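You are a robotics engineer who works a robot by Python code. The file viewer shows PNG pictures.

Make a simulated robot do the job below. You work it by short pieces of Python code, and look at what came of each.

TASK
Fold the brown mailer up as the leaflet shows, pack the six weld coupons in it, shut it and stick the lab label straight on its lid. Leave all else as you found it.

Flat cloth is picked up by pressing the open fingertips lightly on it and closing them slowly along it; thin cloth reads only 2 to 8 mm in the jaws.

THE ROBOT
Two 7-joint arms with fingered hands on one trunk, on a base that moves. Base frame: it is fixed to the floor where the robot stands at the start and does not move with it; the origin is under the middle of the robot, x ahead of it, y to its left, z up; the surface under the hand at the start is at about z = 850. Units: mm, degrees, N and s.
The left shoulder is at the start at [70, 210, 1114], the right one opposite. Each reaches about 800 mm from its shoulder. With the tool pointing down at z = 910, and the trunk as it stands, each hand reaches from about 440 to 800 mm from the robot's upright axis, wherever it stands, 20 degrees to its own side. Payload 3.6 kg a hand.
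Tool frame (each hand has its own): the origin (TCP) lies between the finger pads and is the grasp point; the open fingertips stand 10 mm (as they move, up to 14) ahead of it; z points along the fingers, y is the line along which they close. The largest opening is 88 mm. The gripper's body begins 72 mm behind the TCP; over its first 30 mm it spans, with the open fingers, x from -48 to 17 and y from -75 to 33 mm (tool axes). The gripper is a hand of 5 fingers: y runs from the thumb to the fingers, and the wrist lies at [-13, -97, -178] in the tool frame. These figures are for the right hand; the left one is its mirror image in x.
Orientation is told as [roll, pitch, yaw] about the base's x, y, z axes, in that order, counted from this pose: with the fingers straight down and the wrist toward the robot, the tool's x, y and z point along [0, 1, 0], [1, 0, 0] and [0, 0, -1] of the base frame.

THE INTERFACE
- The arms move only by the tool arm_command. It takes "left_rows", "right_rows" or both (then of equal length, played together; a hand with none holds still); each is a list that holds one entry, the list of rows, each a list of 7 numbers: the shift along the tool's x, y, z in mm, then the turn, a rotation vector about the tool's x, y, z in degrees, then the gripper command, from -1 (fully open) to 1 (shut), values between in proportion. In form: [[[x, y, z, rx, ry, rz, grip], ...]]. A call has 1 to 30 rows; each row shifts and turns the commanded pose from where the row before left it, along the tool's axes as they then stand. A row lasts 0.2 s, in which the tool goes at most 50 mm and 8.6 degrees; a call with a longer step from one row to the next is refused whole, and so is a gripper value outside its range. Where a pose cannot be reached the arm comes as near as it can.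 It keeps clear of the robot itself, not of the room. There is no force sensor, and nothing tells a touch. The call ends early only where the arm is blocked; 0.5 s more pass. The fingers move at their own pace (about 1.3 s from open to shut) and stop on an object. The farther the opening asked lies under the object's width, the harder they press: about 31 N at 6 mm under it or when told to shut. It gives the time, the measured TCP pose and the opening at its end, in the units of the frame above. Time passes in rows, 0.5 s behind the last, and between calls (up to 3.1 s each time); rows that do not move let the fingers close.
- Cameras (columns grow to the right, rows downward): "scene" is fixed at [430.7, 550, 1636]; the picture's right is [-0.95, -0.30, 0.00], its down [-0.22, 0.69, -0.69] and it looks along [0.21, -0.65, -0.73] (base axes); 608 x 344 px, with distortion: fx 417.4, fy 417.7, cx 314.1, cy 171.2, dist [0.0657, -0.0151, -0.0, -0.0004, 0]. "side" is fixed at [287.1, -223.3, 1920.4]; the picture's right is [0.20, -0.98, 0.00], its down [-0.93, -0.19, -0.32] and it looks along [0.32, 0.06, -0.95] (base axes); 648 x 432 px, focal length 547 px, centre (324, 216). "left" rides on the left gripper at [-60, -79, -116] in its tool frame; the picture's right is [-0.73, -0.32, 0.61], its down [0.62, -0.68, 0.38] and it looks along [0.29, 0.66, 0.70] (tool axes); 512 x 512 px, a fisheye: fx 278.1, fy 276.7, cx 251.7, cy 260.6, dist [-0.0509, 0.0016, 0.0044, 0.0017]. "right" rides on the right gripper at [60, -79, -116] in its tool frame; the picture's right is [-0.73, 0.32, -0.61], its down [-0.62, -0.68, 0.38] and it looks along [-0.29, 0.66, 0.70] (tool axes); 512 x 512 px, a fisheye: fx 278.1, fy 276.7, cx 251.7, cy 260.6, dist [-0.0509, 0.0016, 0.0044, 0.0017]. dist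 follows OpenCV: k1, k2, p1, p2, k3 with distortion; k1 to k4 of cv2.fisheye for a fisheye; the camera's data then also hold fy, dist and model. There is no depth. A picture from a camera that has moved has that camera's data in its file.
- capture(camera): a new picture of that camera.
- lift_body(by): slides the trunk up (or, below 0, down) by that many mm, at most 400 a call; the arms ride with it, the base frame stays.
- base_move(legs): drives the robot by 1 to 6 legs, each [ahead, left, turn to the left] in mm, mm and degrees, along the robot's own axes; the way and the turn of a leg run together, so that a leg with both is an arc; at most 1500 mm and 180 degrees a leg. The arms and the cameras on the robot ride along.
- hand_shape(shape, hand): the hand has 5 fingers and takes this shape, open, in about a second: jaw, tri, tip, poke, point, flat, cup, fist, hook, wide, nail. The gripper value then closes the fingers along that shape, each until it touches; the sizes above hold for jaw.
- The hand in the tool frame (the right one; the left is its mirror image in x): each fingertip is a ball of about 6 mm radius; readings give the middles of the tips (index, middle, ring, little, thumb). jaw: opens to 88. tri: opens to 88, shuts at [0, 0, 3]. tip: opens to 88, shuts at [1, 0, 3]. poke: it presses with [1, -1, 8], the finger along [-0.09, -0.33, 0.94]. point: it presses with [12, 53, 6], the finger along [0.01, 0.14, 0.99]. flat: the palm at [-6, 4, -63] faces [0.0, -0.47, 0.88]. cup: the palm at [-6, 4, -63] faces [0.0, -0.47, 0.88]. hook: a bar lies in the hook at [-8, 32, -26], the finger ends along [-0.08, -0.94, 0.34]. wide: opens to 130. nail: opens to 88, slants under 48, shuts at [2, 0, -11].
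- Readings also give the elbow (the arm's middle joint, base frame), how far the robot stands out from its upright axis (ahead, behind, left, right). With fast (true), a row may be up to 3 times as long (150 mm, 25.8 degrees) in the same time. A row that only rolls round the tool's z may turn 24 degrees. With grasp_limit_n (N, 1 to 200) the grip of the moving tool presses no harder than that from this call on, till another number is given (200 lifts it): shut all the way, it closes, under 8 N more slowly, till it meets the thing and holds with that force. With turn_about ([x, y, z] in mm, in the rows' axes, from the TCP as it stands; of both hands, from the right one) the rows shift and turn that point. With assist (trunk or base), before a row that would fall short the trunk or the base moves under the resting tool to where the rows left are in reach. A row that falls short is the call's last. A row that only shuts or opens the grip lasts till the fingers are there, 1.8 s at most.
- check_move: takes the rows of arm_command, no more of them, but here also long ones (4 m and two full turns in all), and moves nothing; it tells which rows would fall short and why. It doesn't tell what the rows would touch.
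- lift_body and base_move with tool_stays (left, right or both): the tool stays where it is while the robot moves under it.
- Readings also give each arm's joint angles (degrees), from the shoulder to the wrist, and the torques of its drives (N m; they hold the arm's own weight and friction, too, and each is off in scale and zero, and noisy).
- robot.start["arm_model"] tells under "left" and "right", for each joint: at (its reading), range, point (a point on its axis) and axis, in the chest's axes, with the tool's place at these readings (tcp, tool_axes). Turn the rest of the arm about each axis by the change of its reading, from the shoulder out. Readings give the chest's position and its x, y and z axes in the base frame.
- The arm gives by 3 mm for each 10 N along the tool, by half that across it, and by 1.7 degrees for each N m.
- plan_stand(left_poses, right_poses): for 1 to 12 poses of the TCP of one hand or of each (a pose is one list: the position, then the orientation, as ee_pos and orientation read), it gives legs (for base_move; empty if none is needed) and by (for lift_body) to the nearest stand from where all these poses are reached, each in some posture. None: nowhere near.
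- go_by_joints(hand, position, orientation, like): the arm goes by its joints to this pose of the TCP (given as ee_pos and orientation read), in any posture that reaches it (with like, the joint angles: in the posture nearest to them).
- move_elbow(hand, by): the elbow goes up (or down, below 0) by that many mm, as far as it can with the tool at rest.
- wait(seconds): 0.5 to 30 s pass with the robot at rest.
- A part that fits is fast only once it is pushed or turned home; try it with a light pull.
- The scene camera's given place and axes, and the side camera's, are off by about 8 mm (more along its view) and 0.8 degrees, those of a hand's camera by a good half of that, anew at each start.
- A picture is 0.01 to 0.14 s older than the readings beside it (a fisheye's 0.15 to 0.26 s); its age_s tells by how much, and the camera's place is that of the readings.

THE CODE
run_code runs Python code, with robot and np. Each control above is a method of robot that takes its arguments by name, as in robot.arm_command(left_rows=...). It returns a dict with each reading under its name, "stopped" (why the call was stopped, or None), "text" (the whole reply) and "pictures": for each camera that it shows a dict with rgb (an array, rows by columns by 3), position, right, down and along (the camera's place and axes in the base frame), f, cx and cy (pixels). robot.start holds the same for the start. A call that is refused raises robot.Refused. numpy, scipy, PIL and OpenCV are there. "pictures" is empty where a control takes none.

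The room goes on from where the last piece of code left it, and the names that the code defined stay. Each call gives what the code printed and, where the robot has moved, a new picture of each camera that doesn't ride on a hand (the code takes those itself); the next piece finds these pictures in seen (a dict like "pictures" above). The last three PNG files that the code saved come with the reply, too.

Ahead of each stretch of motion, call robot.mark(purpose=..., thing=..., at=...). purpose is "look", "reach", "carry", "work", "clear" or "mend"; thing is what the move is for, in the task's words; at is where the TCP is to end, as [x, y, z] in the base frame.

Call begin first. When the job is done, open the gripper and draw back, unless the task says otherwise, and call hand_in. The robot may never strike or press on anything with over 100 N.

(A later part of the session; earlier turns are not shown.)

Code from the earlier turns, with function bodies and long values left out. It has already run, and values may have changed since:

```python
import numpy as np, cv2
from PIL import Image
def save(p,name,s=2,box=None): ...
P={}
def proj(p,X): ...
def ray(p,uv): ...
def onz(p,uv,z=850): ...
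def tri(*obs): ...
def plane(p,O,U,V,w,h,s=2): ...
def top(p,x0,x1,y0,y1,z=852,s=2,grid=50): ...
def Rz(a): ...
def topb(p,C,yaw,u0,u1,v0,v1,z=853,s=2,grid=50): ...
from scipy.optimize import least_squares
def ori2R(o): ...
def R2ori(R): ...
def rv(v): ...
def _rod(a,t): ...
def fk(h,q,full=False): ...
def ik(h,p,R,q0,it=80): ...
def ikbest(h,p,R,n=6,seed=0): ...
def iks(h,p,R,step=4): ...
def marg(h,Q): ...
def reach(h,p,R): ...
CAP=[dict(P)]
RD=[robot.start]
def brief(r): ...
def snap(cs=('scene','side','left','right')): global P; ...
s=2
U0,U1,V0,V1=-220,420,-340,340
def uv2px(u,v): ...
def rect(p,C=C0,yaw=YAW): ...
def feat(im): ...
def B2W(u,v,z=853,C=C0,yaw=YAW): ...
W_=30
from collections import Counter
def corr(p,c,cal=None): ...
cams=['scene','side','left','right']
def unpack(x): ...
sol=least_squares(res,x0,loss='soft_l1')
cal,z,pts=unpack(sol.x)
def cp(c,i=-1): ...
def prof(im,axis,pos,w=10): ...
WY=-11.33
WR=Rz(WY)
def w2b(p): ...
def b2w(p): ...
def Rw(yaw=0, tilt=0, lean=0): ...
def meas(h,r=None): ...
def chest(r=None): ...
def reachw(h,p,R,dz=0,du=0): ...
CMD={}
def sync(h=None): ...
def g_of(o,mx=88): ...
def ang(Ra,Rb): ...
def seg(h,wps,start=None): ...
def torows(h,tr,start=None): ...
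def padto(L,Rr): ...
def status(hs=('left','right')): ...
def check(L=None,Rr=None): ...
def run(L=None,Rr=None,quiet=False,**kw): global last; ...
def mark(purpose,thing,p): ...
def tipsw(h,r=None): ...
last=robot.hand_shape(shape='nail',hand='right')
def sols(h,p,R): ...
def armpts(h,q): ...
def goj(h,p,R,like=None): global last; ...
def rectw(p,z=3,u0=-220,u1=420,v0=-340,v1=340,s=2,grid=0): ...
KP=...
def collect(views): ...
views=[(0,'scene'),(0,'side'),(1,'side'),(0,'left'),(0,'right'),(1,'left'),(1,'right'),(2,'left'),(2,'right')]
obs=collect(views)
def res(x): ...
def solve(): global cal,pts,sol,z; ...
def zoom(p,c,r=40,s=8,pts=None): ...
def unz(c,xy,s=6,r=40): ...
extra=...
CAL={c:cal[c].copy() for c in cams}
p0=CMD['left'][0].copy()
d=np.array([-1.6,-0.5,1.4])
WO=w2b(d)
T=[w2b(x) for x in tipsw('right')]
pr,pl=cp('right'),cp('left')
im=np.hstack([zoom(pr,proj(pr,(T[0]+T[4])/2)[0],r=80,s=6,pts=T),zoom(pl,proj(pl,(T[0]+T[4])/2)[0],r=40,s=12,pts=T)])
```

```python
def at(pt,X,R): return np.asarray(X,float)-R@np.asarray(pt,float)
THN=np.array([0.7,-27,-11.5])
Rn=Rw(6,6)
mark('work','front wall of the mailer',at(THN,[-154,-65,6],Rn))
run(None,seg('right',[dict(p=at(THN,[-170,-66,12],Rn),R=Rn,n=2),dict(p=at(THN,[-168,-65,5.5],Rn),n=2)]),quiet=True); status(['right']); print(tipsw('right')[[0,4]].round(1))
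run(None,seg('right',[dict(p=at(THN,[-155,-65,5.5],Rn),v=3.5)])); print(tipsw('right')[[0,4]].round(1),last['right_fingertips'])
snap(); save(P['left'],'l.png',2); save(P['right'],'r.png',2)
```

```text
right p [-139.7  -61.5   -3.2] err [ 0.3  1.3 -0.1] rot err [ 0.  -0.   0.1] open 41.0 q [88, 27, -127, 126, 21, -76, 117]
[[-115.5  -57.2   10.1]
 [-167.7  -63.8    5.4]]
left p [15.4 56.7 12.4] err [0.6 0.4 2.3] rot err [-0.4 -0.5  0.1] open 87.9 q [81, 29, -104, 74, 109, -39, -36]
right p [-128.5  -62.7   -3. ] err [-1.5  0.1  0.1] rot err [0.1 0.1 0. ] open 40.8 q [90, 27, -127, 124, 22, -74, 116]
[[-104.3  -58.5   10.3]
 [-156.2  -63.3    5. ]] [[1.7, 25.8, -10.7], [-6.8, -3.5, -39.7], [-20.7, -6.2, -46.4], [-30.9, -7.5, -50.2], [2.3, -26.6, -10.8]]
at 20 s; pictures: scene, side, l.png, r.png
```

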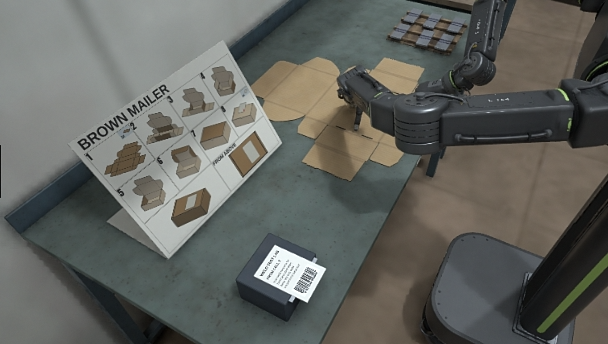

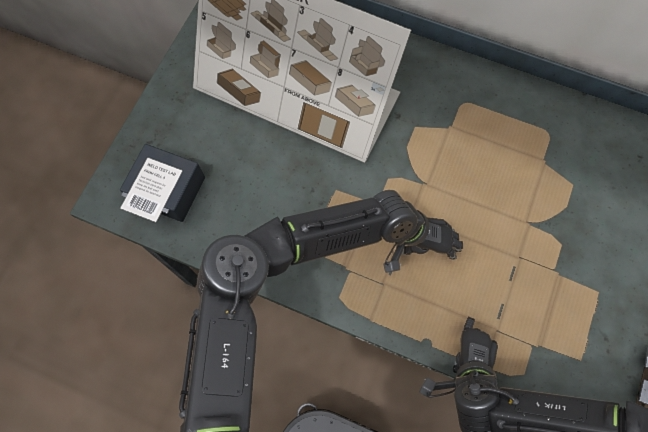

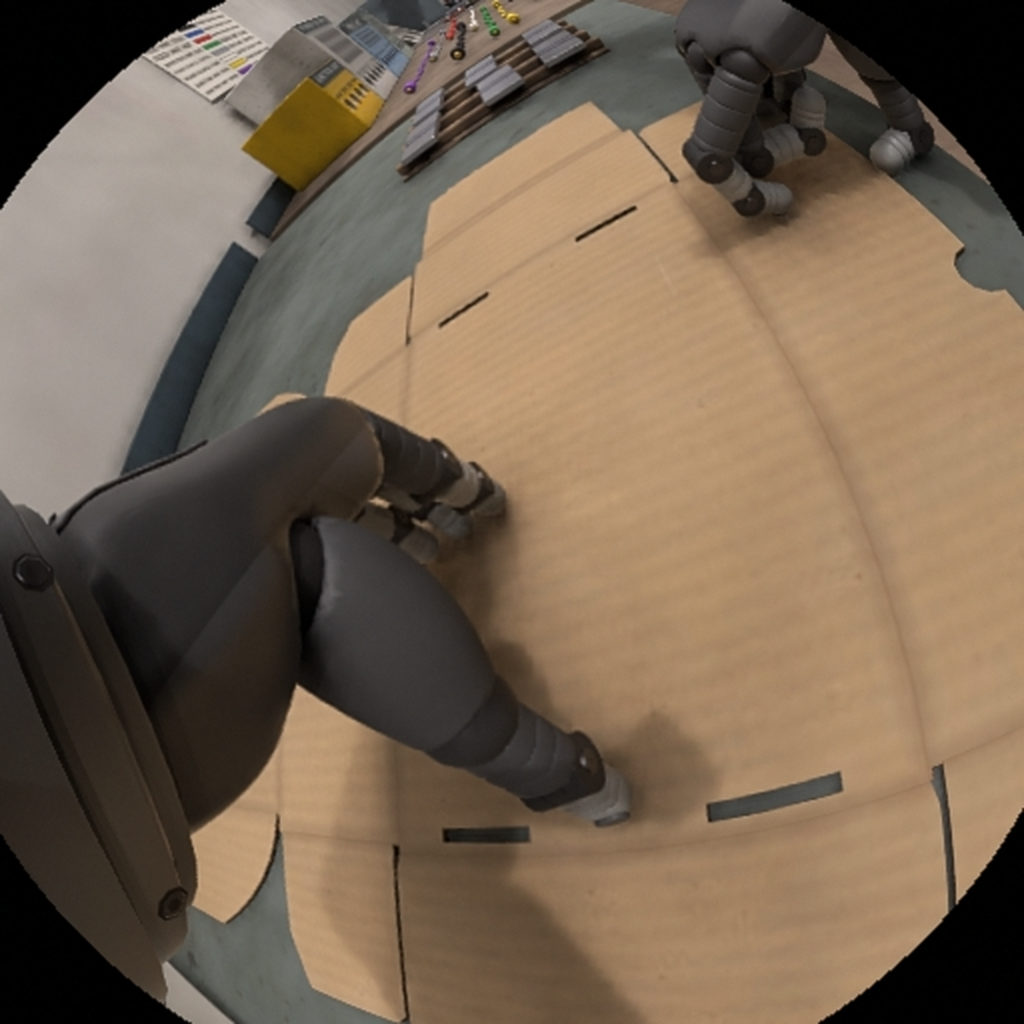

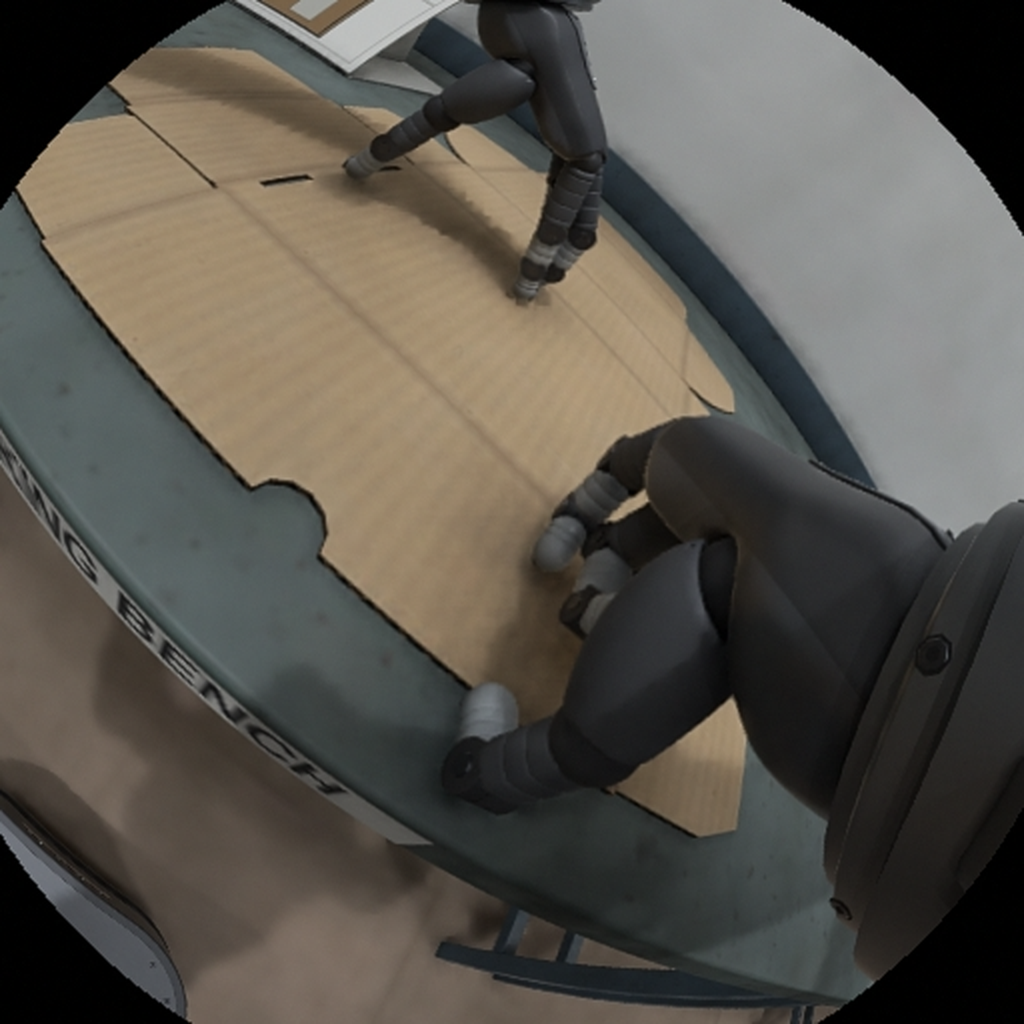

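```python
def arcF(a,r,v=-65,hu=-75): return np.array([hu-r*np.cos(np.radians(a)),v,3+r*np.sin(np.radians(a))])
mark('work','front wall of the mailer',at(THN,arcF(20,79.5),Rn))
run(None,seg('right',[dict(p=at(THN,arcF(a,r),Rn),n=1) for a,r in ((4,80),(8,80),(13,79.7),(20,79.5))])); print(tipsw('right')[[0,4]].round(1),last['right_fingertips'])
snap(); save(P['left'],'l.png',2); save(P['right'],'r.png',2)
```

```text
left p [16.8 56.2 11.7] err [ 2.1 -0.1  1.6] rot err [-0.4 -0.5  0.1] open 87.9 q [81, 29, -104, 75, 109, -38, -36]
right p [-119.8  -63.3   20.3] err [ 1.9 -0.5 -1.3] rot err [-0.   0.1 -0.1] open 41.3 q [93, 28, -125, 126, 26, -73, 114]
[[ -95.6  -59.1   33.6]
 [-148.4  -64.9   29.8]] [[1.7, 25.8, -10.7], [-6.8, -3.5, -39.7], [-20.7, -6.2, -46.4], [-30.9, -7.5, -50.2], [1.4, -27.4, -12.4]]
at 21 s; pictures: scene, side, l.png, r.png
```

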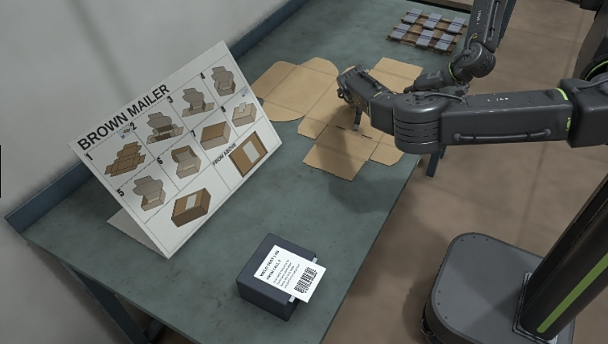

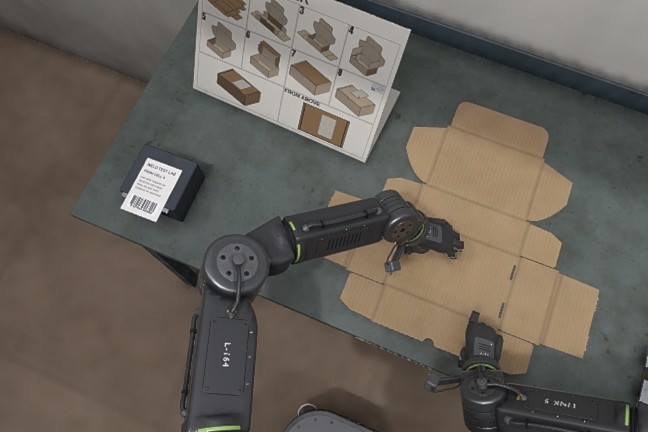

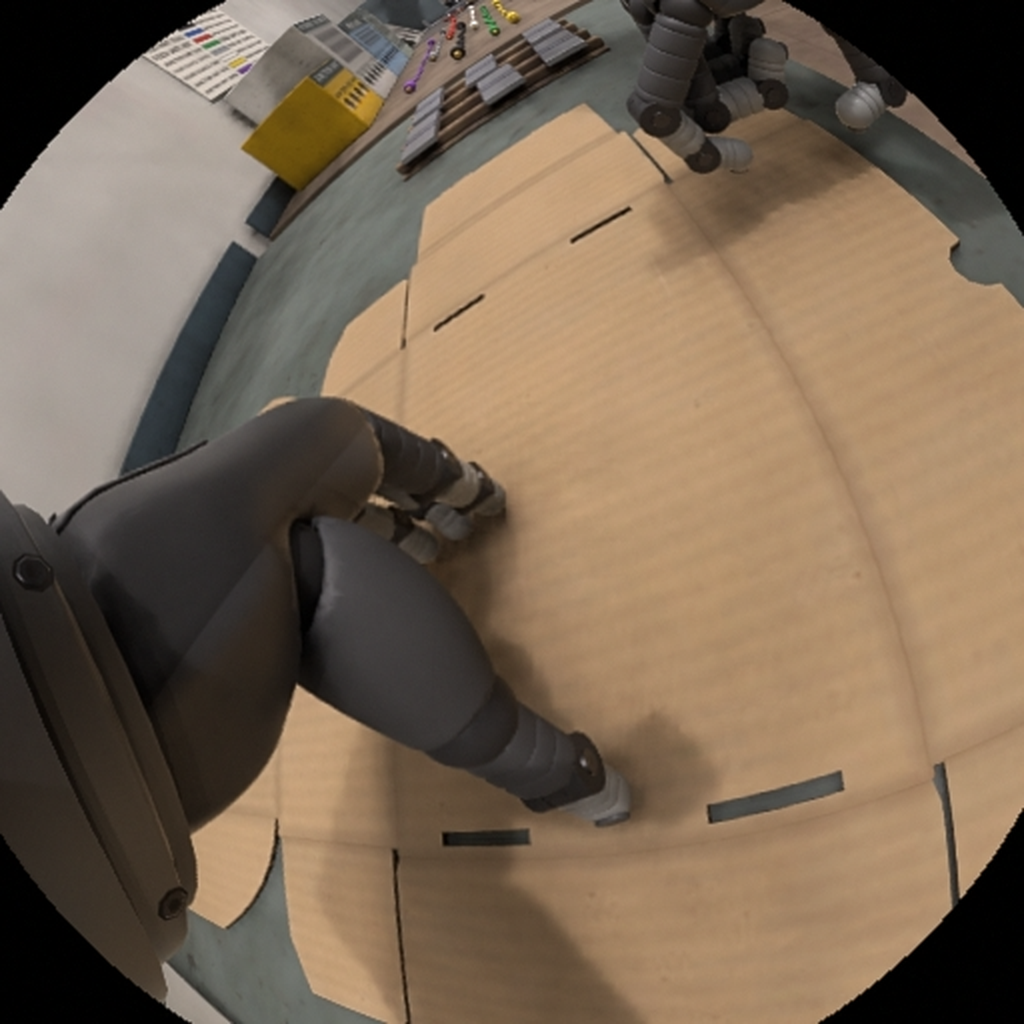

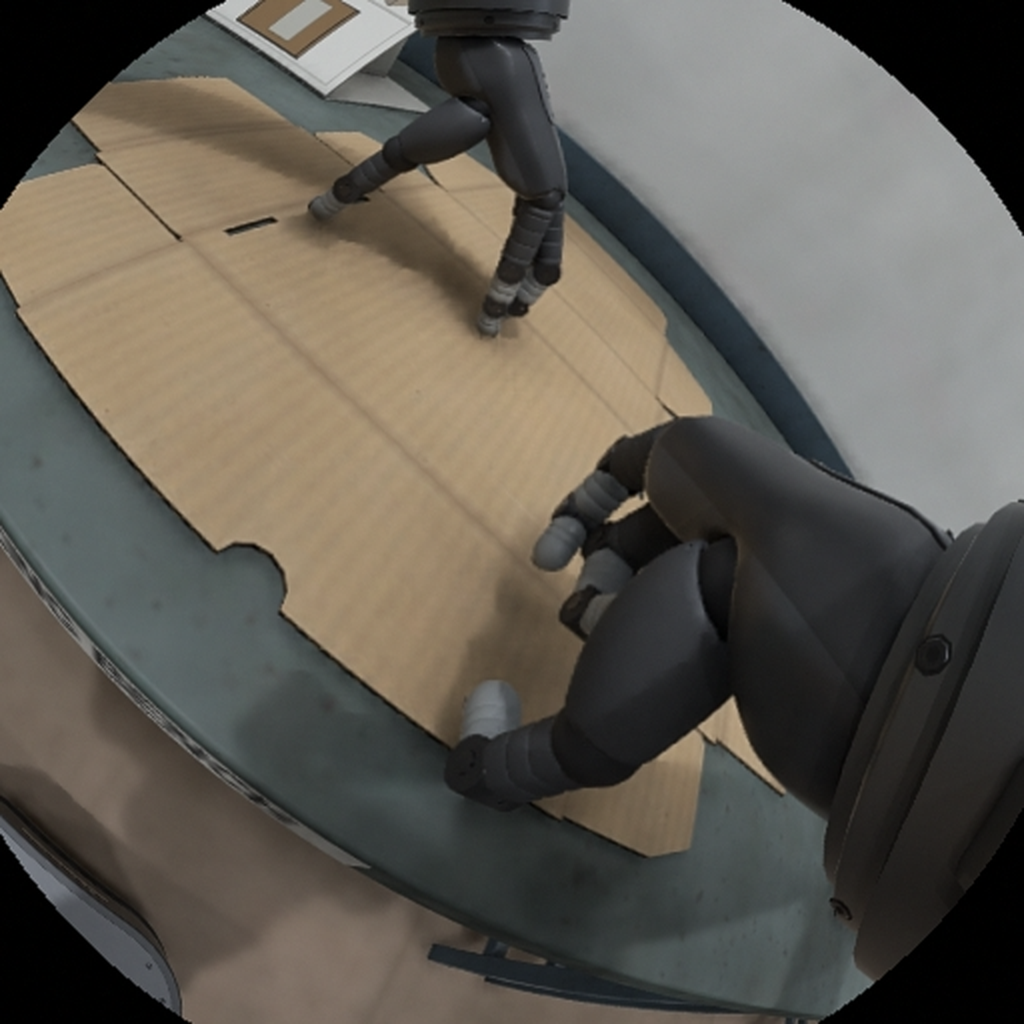

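```python
i=len(CAP)-2
T=[w2b(x) for x in tipsw('right',RD[i])]
pr,pl=cp('right',i),cp('left',i); pl2=cp('left')
T2=[w2b(x) for x in tipsw('right')]
im=np.vstack([np.hstack([zoom(pr,(243,355),r=30,s=16,pts=T),zoom(pl,(448,75),r=30,s=16,pts=T)]),np.hstack([zoom(pl2,(430,50),r=30,s=16,pts=T2),zoom(pl2,(355,70),r=30,s=16,pts=T2)])])
Image.fromarray(im).save('a.png')
Image.fromarray(np.hstack([rectw(cp('right'),u0=-200,u1=120,v0=-200,v1=200,s=2.4,grid=50),rectw(cp('left'),u0=-200,u1=120,v0=-200,v1=200,s=2.4,grid=50)])).save('b.png')
for k in (i-1,i,i+1): print(RD[k]['right_joint torques'])
```

```text
[11.02, -0.31, 6.04, 0.58, -0.36, -0.28, -0.11]
[12.28, 0.21, 5.5, -0.38, -0.6, -0.54, -0.09]
[12.06, 0.09, 5.91, 0.5, -0.4, -0.35, -0.11]
at 21 s; pictures: a.png, b.png
```

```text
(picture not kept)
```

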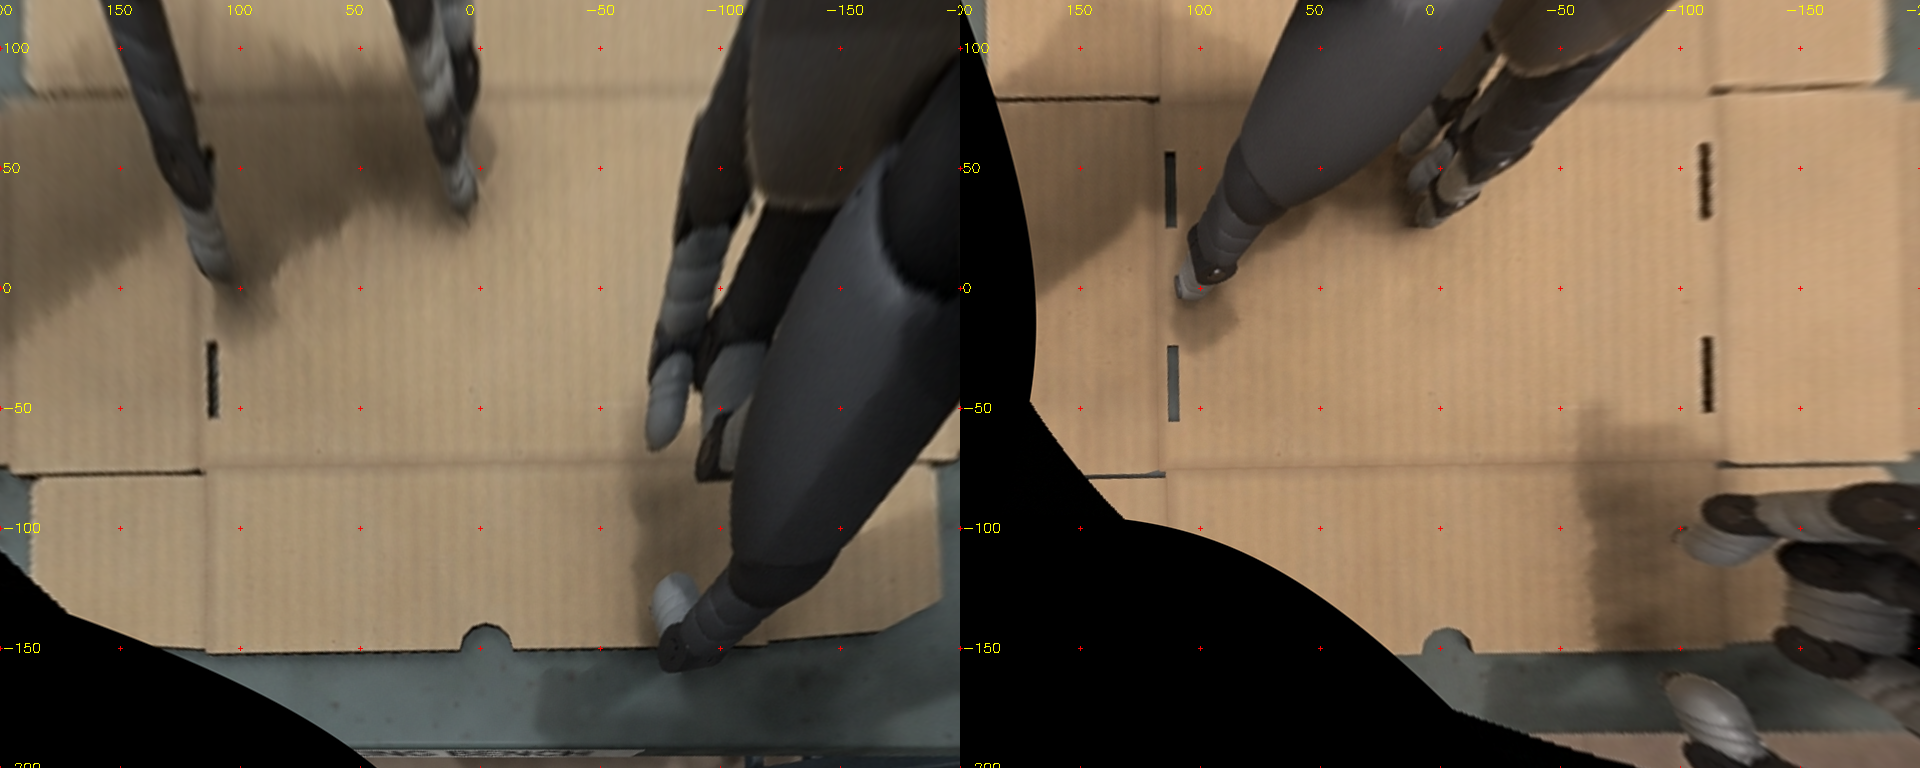

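```python
TL_=[w2b(x) for x in tipsw('left',RD[i])]
im=np.vstack([np.hstack([zoom(cp('right',i),(180,82),r=20,s=16,pts=TL_),zoom(cp('right',i),(264,140),r=20,s=16,pts=TL_),zoom(cp('right',i),(148,255),r=30,s=16)[160:800,160:800]]),
 np.hstack([zoom(cp('left',2),(303,400),r=20,s=16),zoom(cp('right',0),(215,400),r=20,s=16),zoom(cp('left'),(400,398),r=20,s=16)])])
Image.fromarray(im).save('a.png')
# edge band height
pr=cp('right',i)
for vv in (20,-20,-35):
    zs=np.arange(-4,9,0.25); X=np.array([w2b([-153.2,vv+dv,z_]) for z_ in zs for dv in (-3,-1.5,0,1.5,3)]); q=proj(pr,X).astype(np.float32)
    g=cv2.remap(pr['rgb'],q[:,0][None],q[:,1][None],cv2.INTER_LINEAR)[0].reshape(len(zs),5,3).mean(1)
    print(vv,[(float(z_),int(x[0])) for z_,x in zip(zs[::2],g[::2])])
def force(h,r1,r0):
    c,A=chest(r1); pp,RR,pts,axs=fk(h,np.array(r1[h+'_joint angles']),True); J=np.cross(axs,pp-pts)/1000
    dt=np.array(r1[h+'_joint torques'])-np.array(r0[h+'_joint torques']); w=1/np.array([.5,.5,.3,.3,.08,.08,.05])
    F=np.linalg.lstsq(J*w[:,None],dt*w,rcond=None)[0]; return (WR.T@A@F).round(1)
print(force('right',RD[i],RD[i-1]),force('right',RD[i],RD[i+1]),force('left',RD[i],RD[2]))
```

```text
20 [(-4.0, 70), (-3.5, 69), (-3.0, 69), (-2.5, 70), (-2.0, 69), (-1.5, 63), (-1.0, 52), (-0.5, 39), (0.0, 30), (0.5, 35), (1.0, 56), (1.5, 94), (2.0, 130), (2.5, 152), (3.0, 159), (3.5, 158), (4.0, 157), (4.5, 157), (5.0, 156), (5.5, 156), (6.0, 157), (6.5, 157), (7.0, 158), (7.5, 158), (8.0, 158), (8.5, 158)]
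-20 [(-4.0, 75), (-3.5, 75), (-3.0, 75), (-2.5, 76), (-2.0, 75), (-1.5, 70), (-1.0, 58), (-0.5, 43), (0.0, 33), (0.5, 32), (1.0, 49), (1.5, 83), (2.0, 120), (2.5, 147), (3.0, 158), (3.5, 159), (4.0, 157), (4.5, 155), (5.0, 155), (5.5, 155), (6.0, 155), (6.5, 156), (7.0, 156), (7.5, 157), (8.0, 156), (8.5, 157)]
-35 [(-4.0, 69), (-3.5, 69), (-3.0, 69), (-2.5, 69), (-2.0, 69), (-1.5, 65), (-1.0, 54), (-0.5, 39), (0.0, 29), (0.5, 26), (1.0, 40), (1.5, 70), (2.0, 105), (2.5, 134), (3.0, 147), (3.5, 150), (4.0, 149), (4.5, 148), (5.0, 148), (5.5, 148), (6.0, 148), (6.5, 149), (7.0, 149), (7.5, 150), (8.0, 150), (8.5, 151)]
[ 2.6 -0.4 -1.1] [ 2.5  0.  -1.7] [-0.9  0.4 -5.3]
at 21 s; pictures: a.png
```

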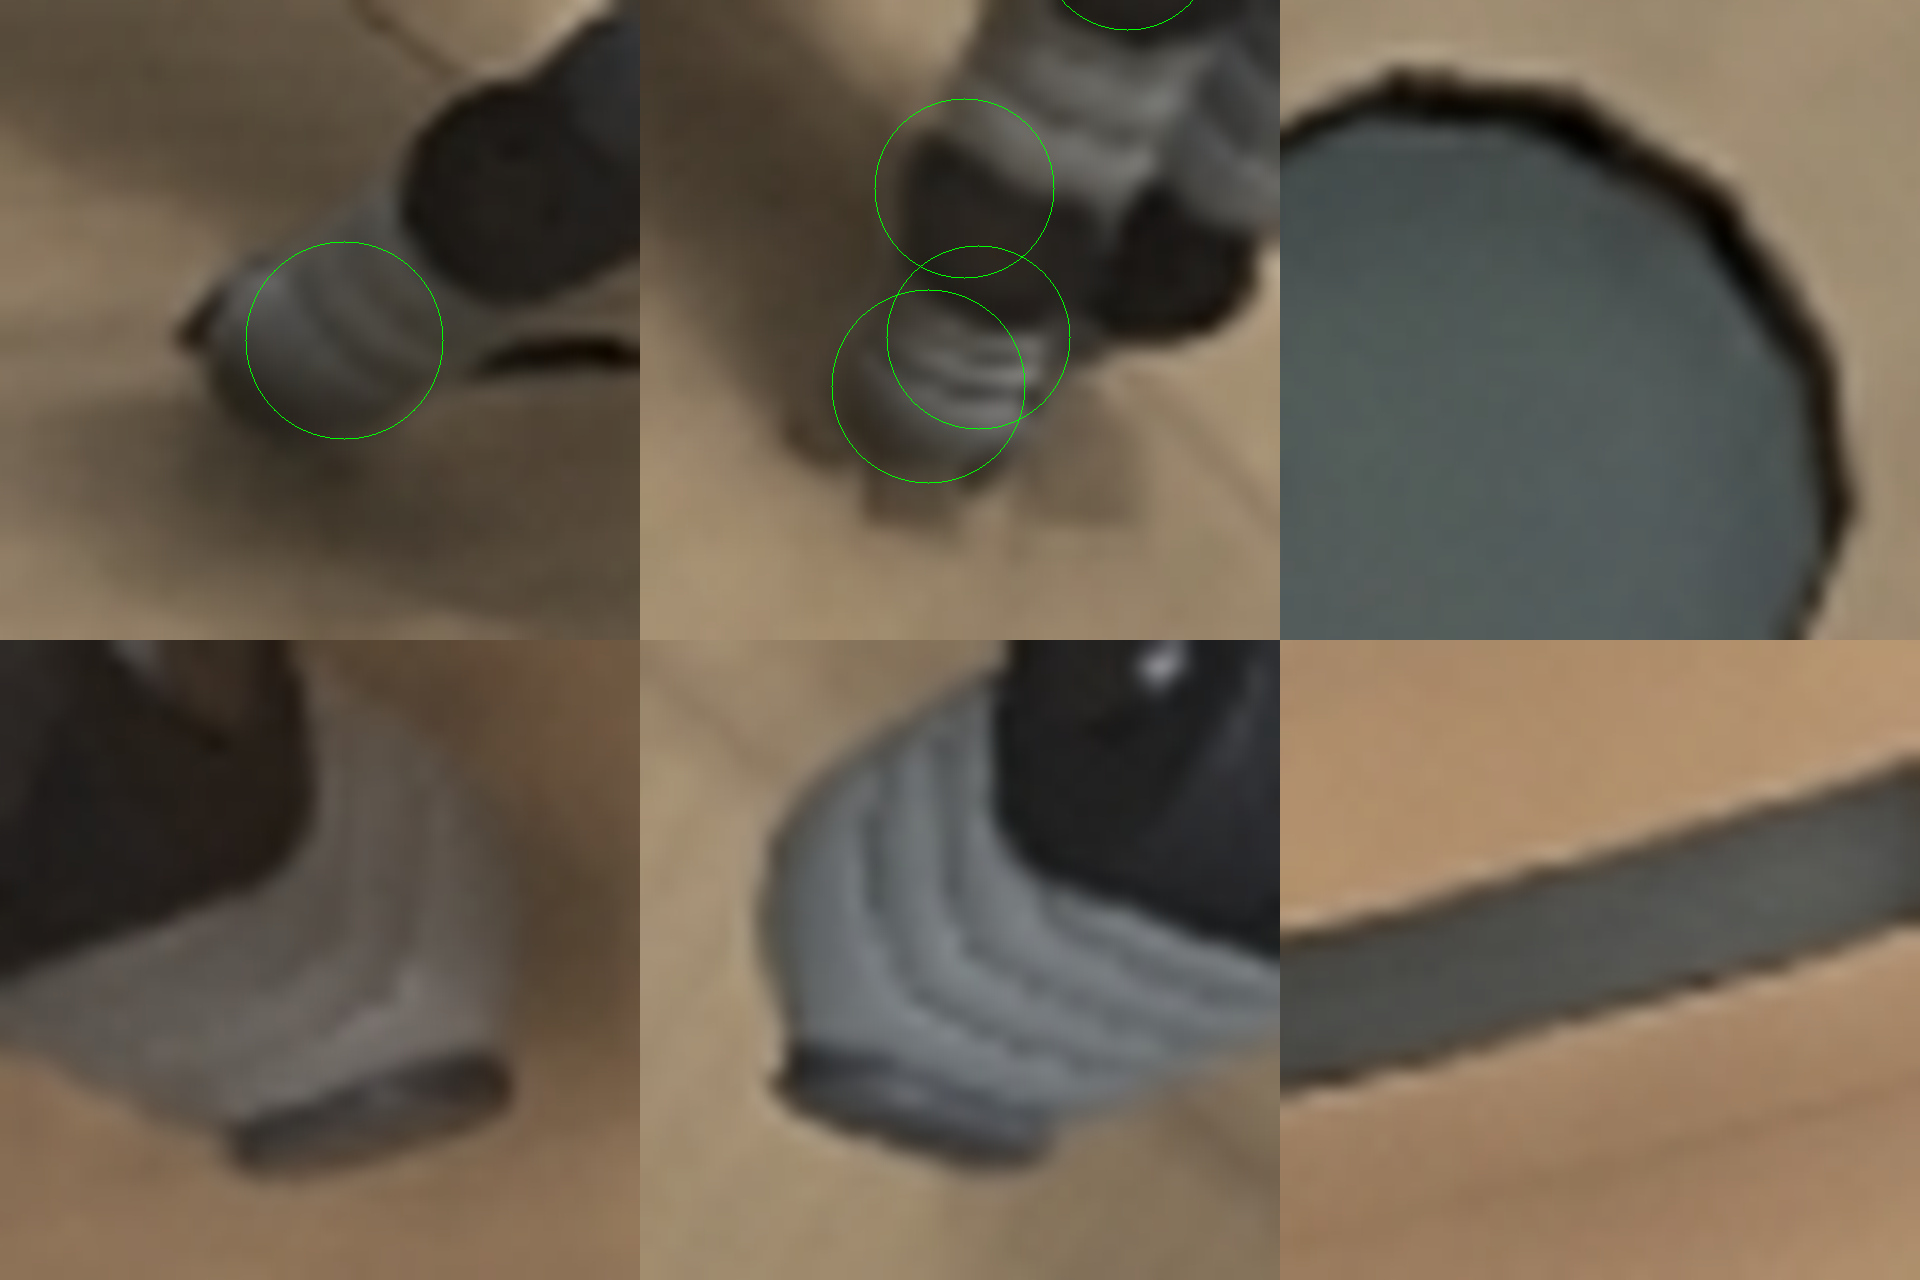

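```python
TH=2.5
def mir(P_): return [(a,-b) for a,b in P_]
def sym(P_): return P_+mir(P_)[::-1]
PAN={} # name:(parent, hinge point(u,v), outward dir, polygon)
PAN['floor']=(None,None,None,sym([(-76.8,118.6),(76.8,118.6)]))
PAN['F']=('floor',(-76.8,0),(-1,0),sym([(-76.8,115.1),(-155,115.1),(-155,10.5),(-148,8),(-144.7,2)]))
PAN['B']=('floor',(76.8,0),(1,0),sym([(76.8,115.1),(154.5,115.1)]))
PAN['lid']=('B',(154.5,0),(1,0),sym([(154.5,107),(305.2,107)]))
PAN['tuck']=('lid',(305.2,0),(1,0),sym([(305.2,103),(357,103),(367,100.5),(374.5,93),(377.2,83)]))
for sd,sg in (('L',1),('R',-1)):
    m=(lambda P_:P_) if sg>0 else mir
    PAN['eF'+sd]=('F',(0,115.1*sg),(0,sg),m([(-79,115.1),(-79,183),(-83,187.7),(-135.5,187.7),(-148.5,163),(-152.5,115.1)]))
    PAN['eB'+sd]=('B',(0,115.1*sg),(0,sg),m([(79,115.1),(79,183),(83,187.7),(135.5,187.7),(148.5,163),(152.5,115.1)]))
    PAN['s'+sd]=('floor',(0,118.6*sg),(0,sg),m([(-77.5,118.6),(-77.5,196.3),(77.5,196.3),(77.5,118.6)]))
    PAN['r'+sd]=('s'+sd,(0,196.3*sg),(0,sg),m([(-73.7,196.3),(-73.7,203.4),(73.7,203.4),(73.7,196.3)]))
    PAN['i'+sd]=('r'+sd,(0,203.4*sg),(0,sg),m([(-73.7,203.4),(-70.7,279.8),(70.7,279.8),(73.7,203.4)]))
    PAN['w'+sd]=('lid',(0,107*sg),(0,sg),m([(156.5,107),(159,116),(169,134),(183,149),(202,164),(223,176.4),(273.5,176.4),(298,107)]))
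ST={k:0. for k in list(PAN)[1:]+['u','v','yaw','z','pitch','roll']}
def frames(S):
    R=Rz(S['yaw'])@rv([S['roll'],S['pitch'],0]); T={'floor':(R,np.array([S['u'],S['v'],S['z']+TH/2]))}
    for k,(par,hp,d,_) in PAN.items():
        if par is None: continue
        Rp,tp=T[par]; ax=np.cross([d[0],d[1],0],[0,0,1.]); Ri=_rod(ax,np.radians(S[k])); h=np.array([hp[0],hp[1],0.])
        T[k]=(Rp@Ri,tp+Rp@(h-Ri@h))
    return T
def pt(S,k,u,v,n=0,T=None):
    R,t=(T or frames(S))[k]; return R@[u,v,n]+t
SLOTS=[[(a*24.8,b*109.3),(a*56.3,b*109.3),(a*56.3,b*114),(a*24.8,b*114)] for a in (1,-1) for b in (1,-1)]
def W2B(X): return np.asarray(X)@WR.T+WO
def draw(p,S=None,s=2,box=None,col=(0,255,0),only=None):
    S=S or ST; T=frames(S); x0,y0,x1,y1=box or (0,0,p['rgb'].shape[1],p['rgb'].shape[0])
    im=np.array(Image.fromarray(p['rgb']).crop((x0,y0,x1,y1)).resize((int((x1-x0)*s),int((y1-y0)*s)),Image.LANCZOS)); cam=b2w(p['position'])
    if col is None: return im
    for k,poly in [(k,v[3]) for k,v in PAN.items()]+[('floor',q) for q in SLOTS]:
        if only and k not in only: continue
        R,t=T[k]; n=np.sign((cam-t)@R[:,2])*TH/2; Pp=np.array(poly,float); Pn=np.roll(Pp,-1,0)
        for a,b in zip(Pp,Pn):
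            N=max(2,int(np.linalg.norm(a-b)/5)); X=np.c_[np.linspace(a,b,N),np.full(N,n)]@R.T+t; XB=W2B(X)
            ok=(XB-p['position'])@p['along']>0.2*np.linalg.norm(XB-p['position'],axis=1)
            for q in (proj(p,XB)[ok]-[x0,y0]+.5)*s: cv2.circle(im,(int(q[0]),int(q[1])),1,col,-1)
    return im
def occl(X,cam,T,skip):
    vis=np.ones(len(X),bool)
    for k,(par,hp,d,poly) in PAN.items():
        R,t=T[k]; Xl=(X-t)@R; cl=(cam-t)@R; den=cl[2]-Xl[:,2]; lam=-Xl[:,2]/np.where(np.abs(den)<1e-6,1e-6,den)
        H=Xl+lam[:,None]*(cl-Xl); m=(lam>0)&(lam<1)&(np.abs(Xl[:,2])>2.5)&(skip!=k)
        c=np.array(poly,np.float32)
        for j in np.where(m&vis)[0]:
            if cv2.pointPolygonTest(c,(float(H[j,0]),float(H[j,1])),True)>-2: vis[j]=False
    return vis
def samples(step=6):
    out=[]
    for k,poly in [(k,v[3]) for k,v in PAN.items()]+[('floor',q) for q in SLOTS]:
        Pp=np.array(poly,float); cen=Pp.mean(0); slot=poly in SLOTS
        for a,b in zip(Pp,np.roll(Pp,-1,0)):
            L=np.linalg.norm(b-a)
            if L<8: continue
            hinge=False
            for kk,(par,hp,d,_) in PAN.items():
                if par and (kk==k or par==k) and abs((a-hp)@d)<.1 and abs((b-hp)@d)<.1: hinge=True
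            if hinge: continue
            tdir=(b-a)/L; nd=np.array([-tdir[1],tdir[0]]); nd*=np.sign(nd@((a+b)/2-cen))*(-1 if slot else 1)
            N=max(1,int(L/step))
            for f in (np.arange(N)+.5)/N: out.append((k,a+(b-a)*f,tdir,nd))
    return out
SMP=samples(); SK=np.array([x[0] for x in SMP]); SP=np.array([x[1] for x in SMP]); STD=np.array([x[2] for x in SMP]); SND=np.array([x[3] for x in SMP])
def smp3(S,cam,off=0):
    T=frames(S); X=np.zeros((len(SP),3))
    for k in PAN:
        m=SK==k; R,t=T[k]; n=np.sign((cam-t)@R[:,2])*TH/2; X[m]=np.c_[(SP+off)[m],np.full(m.sum(),n)]@R.T+t
    return X
def fit(free,cs=('side','left','right','scene'),S=None,rng=(10,6,3,2),i=-1,use=None,verbose=True):
    S=dict(S or ST); ps=[cp(c,i) for c in cs]
    for rg in rng:
        D=[]
        for p in ps:
            cam=b2w(p['position']); X=smp3(S,cam); XB=W2B(X); q=proj(p,XB)
            tn=proj(p,W2B(smp3(S,cam,STD)))-q; on=proj(p,W2B(smp3(S,cam,SND)))-q
            nn=np.c_[-tn[:,1],tn[:,0]]/np.linalg.norm(tn,axis=1)[:,None]; sc=(nn*on).sum(1); nn*=np.sign(sc)[:,None]
            H,W=p['rgb'].shape[:2]; dist=np.linalg.norm(XB-p['position'],axis=1)
            ok=occl(X,cam,frames(S),SK)&(q[:,0]>3)&(q[:,0]<W-4)&(q[:,1]>3)&(q[:,1]<H-4)&((XB-p['position'])@p['along']>0.45*dist)
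            if use: ok&=np.isin(SK,use)
            f=p['rgb'].astype(np.float32); ts=np.arange(-14,14.01,.25)
            G=(q[:,None,:]+ts[None,:,None]*nn[:,None,:]).astype(np.float32)
            col=cv2.remap(cv2.GaussianBlur(f,(0,0),0.6),G[...,0],G[...,1],cv2.INTER_LINEAR); ft=col[...,0]-0.6*col[...,2]
            g=-np.gradient(ft,axis=1)*4; lim=np.maximum(1.5,rg*p['f']/dist)
            brown=(col[...,0]>1.22*col[...,2])&(col[...,0]>50); g=g*np.roll(brown,6,1)
            g[np.abs(ts)[None]>lim[:,None]]=0; j=g.argmax(1); ok&=(g.max(1)>5)&(np.abs(ts[j])<lim-.3)
            D.append((p,cam,ok,nn,((q*nn).sum(1)+ts[j]),dist/p['f']))
        def rs(x):
            S2=dict(S); S2.update(zip(free,x)); r=[]
            for p,cam,ok,nn,tg,mm in D: r.append((((proj(p,W2B(smp3(S2,cam)))*nn).sum(1)-tg)*mm/(0.5+0.5*mm))[ok])
            r.append((x-x0)*0.03); return np.concatenate(r)
        x0=np.array([S[k] for k in free]); so=least_squares(rs,x0,loss='cauchy',f_scale=max(0.7,rg/4),diff_step=None); S.update(zip(free,so.x))
    if verbose: print({k:round(float(S[k]),1) for k in free},'n',[int(d[2].sum()) for d in D],'med',round(float(np.median(np.abs(so.fun))),2))
    return S
for c in cams: fit(['u','v','yaw'],[c])
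ST=fit(['u','v','yaw'])
Image.fromarray(np.hstack([draw(cp('left')),draw(cp('right'))])).save('a.png')
Image.fromarray(draw(cp('side'),s=4,box=(290,90,620,400))).save('b.png')
```

```text
{'u': 3.6, 'v': -2.4, 'yaw': 0.8} n [293] med 0.35
{'u': 3.7, 'v': -1.4, 'yaw': 0.9} n [378] med 0.35
{'u': 2.6, 'v': 0.2, 'yaw': 0.9} n [252] med 0.3
{'u': 4.5, 'v': 1.1, 'yaw': 0.8} n [224] med 0.35
{'u': 3.7, 'v': -0.9, 'yaw': 0.8} n [379, 230, 231, 289] med 0.41
at 21 s; pictures: b.png
```

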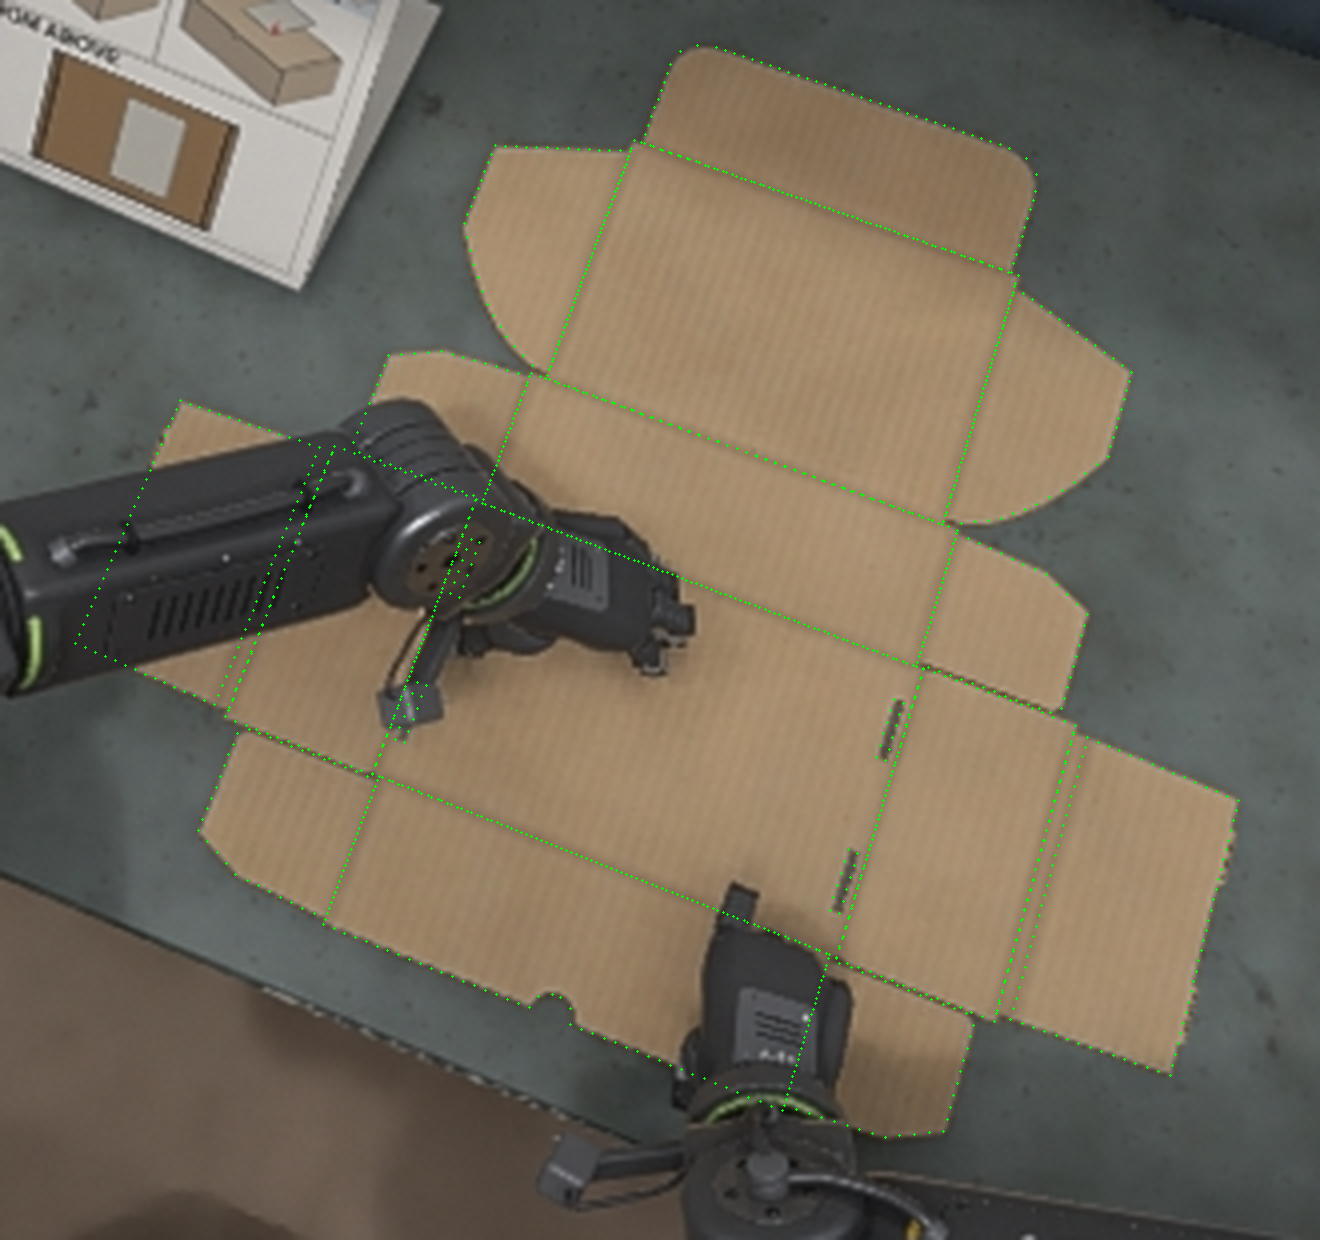

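```python
def rep(h,r0=None):
    print(h,'tips',tipsw(h)[[0,4]].round(1).tolist(),'F',force(h,last,r0) if r0 else None)
rfree=last
Rn=Rw(3,3.5)
mark('mend','front wall of the mailer',at(THN,[-151.5,-38,4.5],Rn))
L=seg('left',[dict(p=CMD['left'][0]+[0,0,-5.5],R=Rw(-70,1.2),n=3)])
Rr=seg('right',[dict(p=at(THN,[-165,-42,16],Rn),R=Rn,n=3),dict(p=at(THN,[-165,-38,4.3],Rn),n=3)])
run(L,Rr); rep('left',RD[2]); rep('right',rfree); print(last['left_fingertips'],last['right_fingertips'])
snap()
run(None,seg('right',[dict(p=at(THN,[-151.5,-38,4.3],Rn),v=3.5)])); rep('right',rfree); print(last['right_fingertips'])
snap(); ST=fit(['u','v','yaw','F'])
T=[w2b(x) for x in tipsw('right')]
Image.fromarray(np.hstack([zoom(cp('right'),proj(cp('right'),T[4])[0],r=40,s=12,pts=T),zoom(cp('left'),proj(cp('left'),T[4])[0],r=40,s=12,pts=T)])).save('a.png')
```

```text
left p [16.8 54.4  9.4] err [ 2.  -1.8  4.8] rot err [-0.5 -0.6  0.2] open 82.1 q [79, 30, -102, 74, 110, -37, -39]
right p [-136.5  -37.6   -3.6] err [ 0.8 -0.3  1.9] rot err [ 0.  -0.2  0. ] open 41.3 q [87, 22, -124, 122, 27, -77, 118]
left tips [[29.9, 6.2, 8.4], [-0.6, 101.9, 6.9]] F [ -3.2   2.1 -13.8]
right tips [[-111.6, -34.6, 8.7], [-162.7, -38.0, 6.4]] F [-1.7  0.7 -4.6]
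[[-4.4, 49.7, 2.6], [9.8, 50.3, 2.9], [22.2, 49.1, 0.1], [36.9, 48.1, -16.5], [0.1, -50.6, 0.8]] [[1.7, 25.8, -10.7], [-6.8, -3.5, -39.7], [-20.7, -6.2, -46.4], [-30.9, -7.5, -50.2], [1.0, -25.5, -11.7]]
left p [16.  56.2  9.6] err [ 1.2 -0.1  5. ] rot err [-0.4 -0.6  0.2] open 82.5 q [79, 30, -102, 74, 110, -37, -39]
right p [-123.6  -37.5   -2.1] err [ 0.3 -0.3  3.4] rot err [ 0.1 -0.1  0.2] open 39.9 q [87, 22, -123, 119, 28, -75, 116]
right tips [[-98.7, -35.8, 9.5], [-152.5, -38.0, 6.8]] F [ 6.1 -0.3 -6.7]
[[0.4, 25.6, -10.0], [-6.8, -3.5, -39.7], [-20.7, -6.2, -46.4], [-30.9, -7.5, -50.2], [1.2, -28.3, -10.7]]
{'u': 4.0, 'v': -0.8, 'yaw': 0.9, 'F': 0.7} n [374, 231, 211, 326] med 0.43
at 24 s; pictures: scene, side, a.png
```

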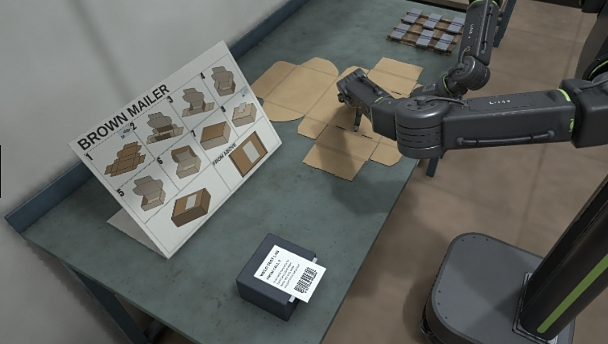

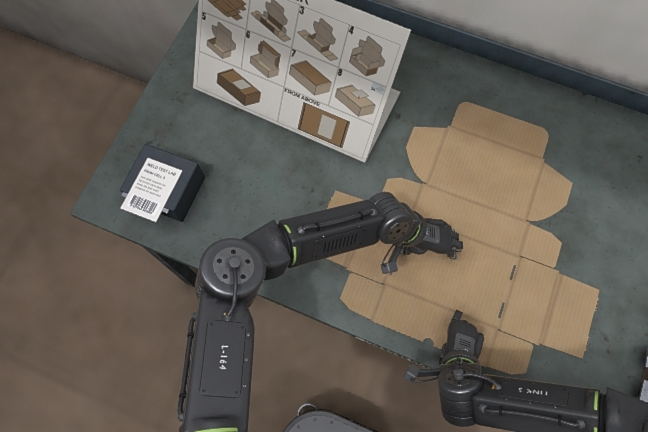

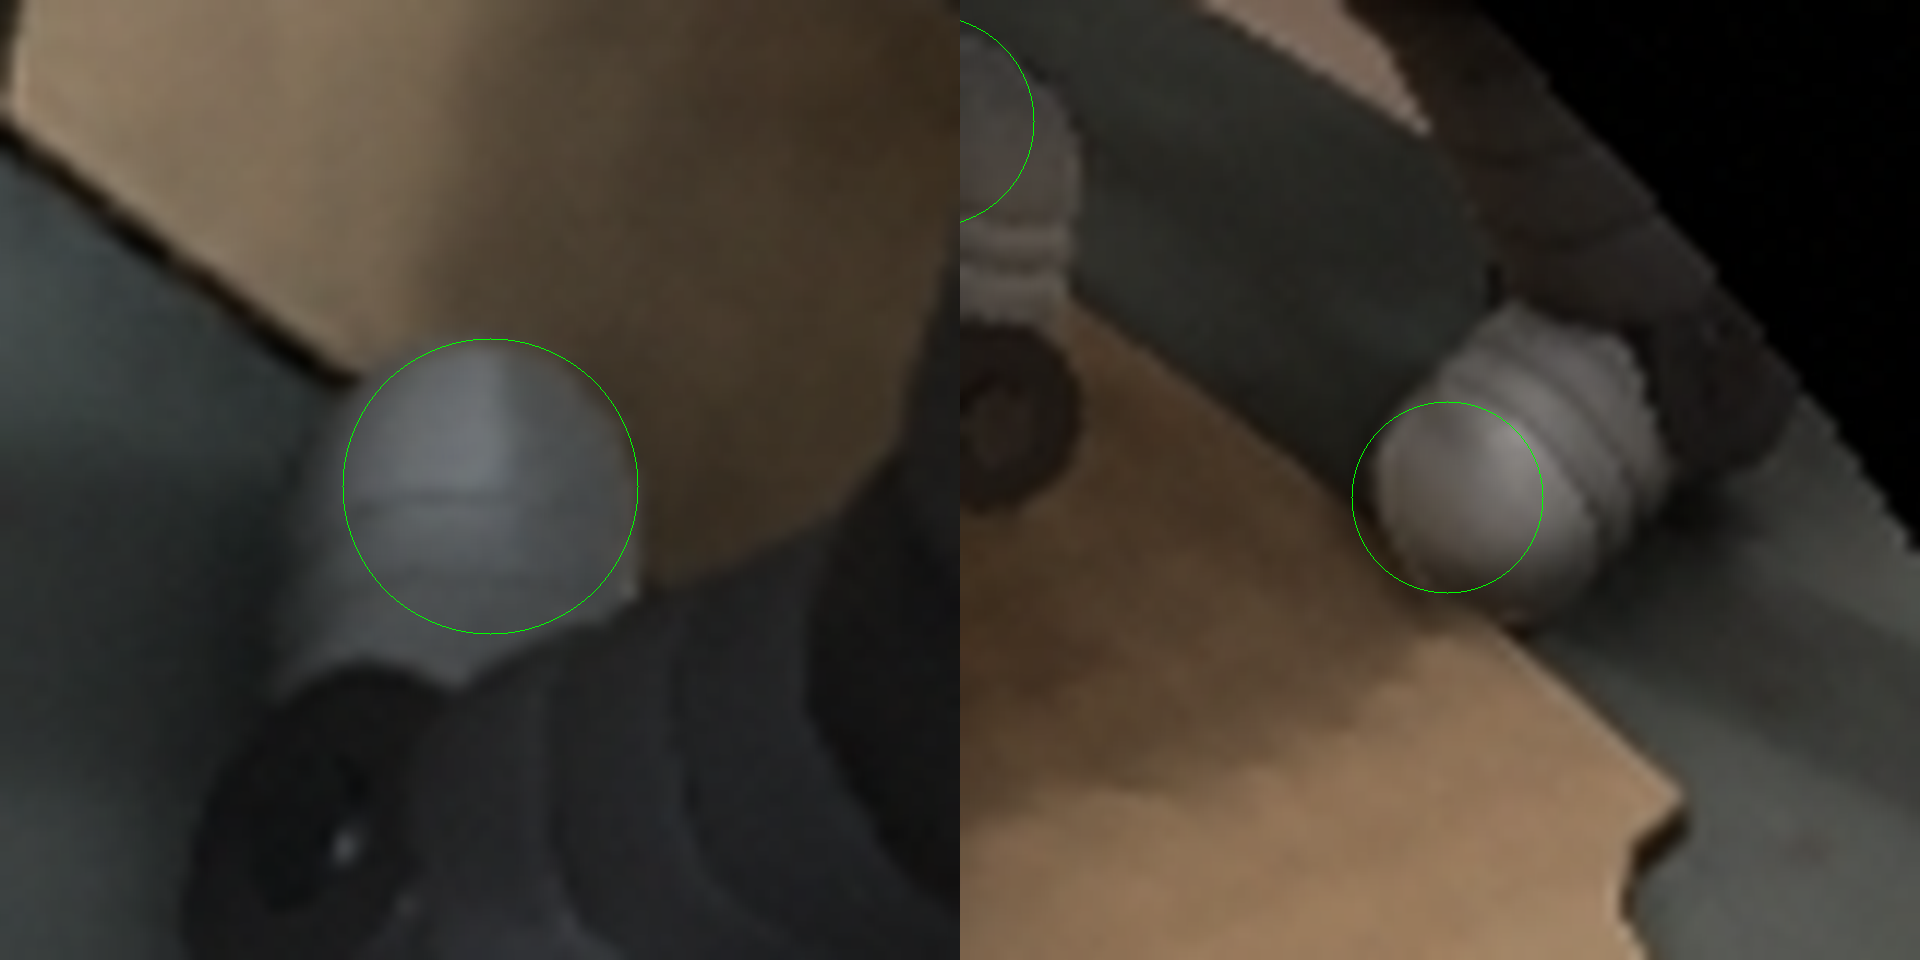

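```python
mark('work','front wall of the mailer',at(THN,[-149.5,-38,14],Rn))
run(None,seg('right',[dict(p=at(THN,[-150.3,-38,8],Rw(3,5)),R=Rw(3,5),n=2),dict(p=at(THN,[-149.5,-38,14],Rw(3,5)),n=3)])); rep('right',rfree); print(last['right_fingertips'])
snap(); ST=fit(['u','v','yaw','F'])
T=[w2b(x) for x in tipsw('right')]
Image.fromarray(np.hstack([zoom(cp('right'),proj(cp('right'),T[4])[0],r=40,s=12,pts=T),zoom(cp('left'),proj(cp('left'),T[4])[0],r=40,s=12,pts=T)])).save('a.png')
```

```text
left p [16.3 56.1 10. ] err [ 1.5 -0.2  5.4] rot err [-0.2 -0.5 -0.1] open 79.1 q [80, 30, -102, 74, 110, -37, -39]
right p [-122.7  -36.9    2.7] err [-1.1  0.4 -2.2] rot err [-0.   0.2  0.3] open 41.2 q [89, 22, -124, 121, 28, -76, 117]
right tips [[-99.0, -34.1, 15.6], [-150.9, -36.0, 10.7]] F [4.7 1.3 1.7]
[[1.4, 24.8, -10.9], [-6.8, -3.5, -39.7], [-20.7, -6.2, -46.4], [-30.9, -7.5, -50.2], [2.5, -27.3, -10.3]]
{'u': 5.0, 'v': -2.0, 'yaw': 1.4, 'F': 3.6} n [378, 232, 229, 325] med 0.38
at 26 s; pictures: scene, side, a.png
```

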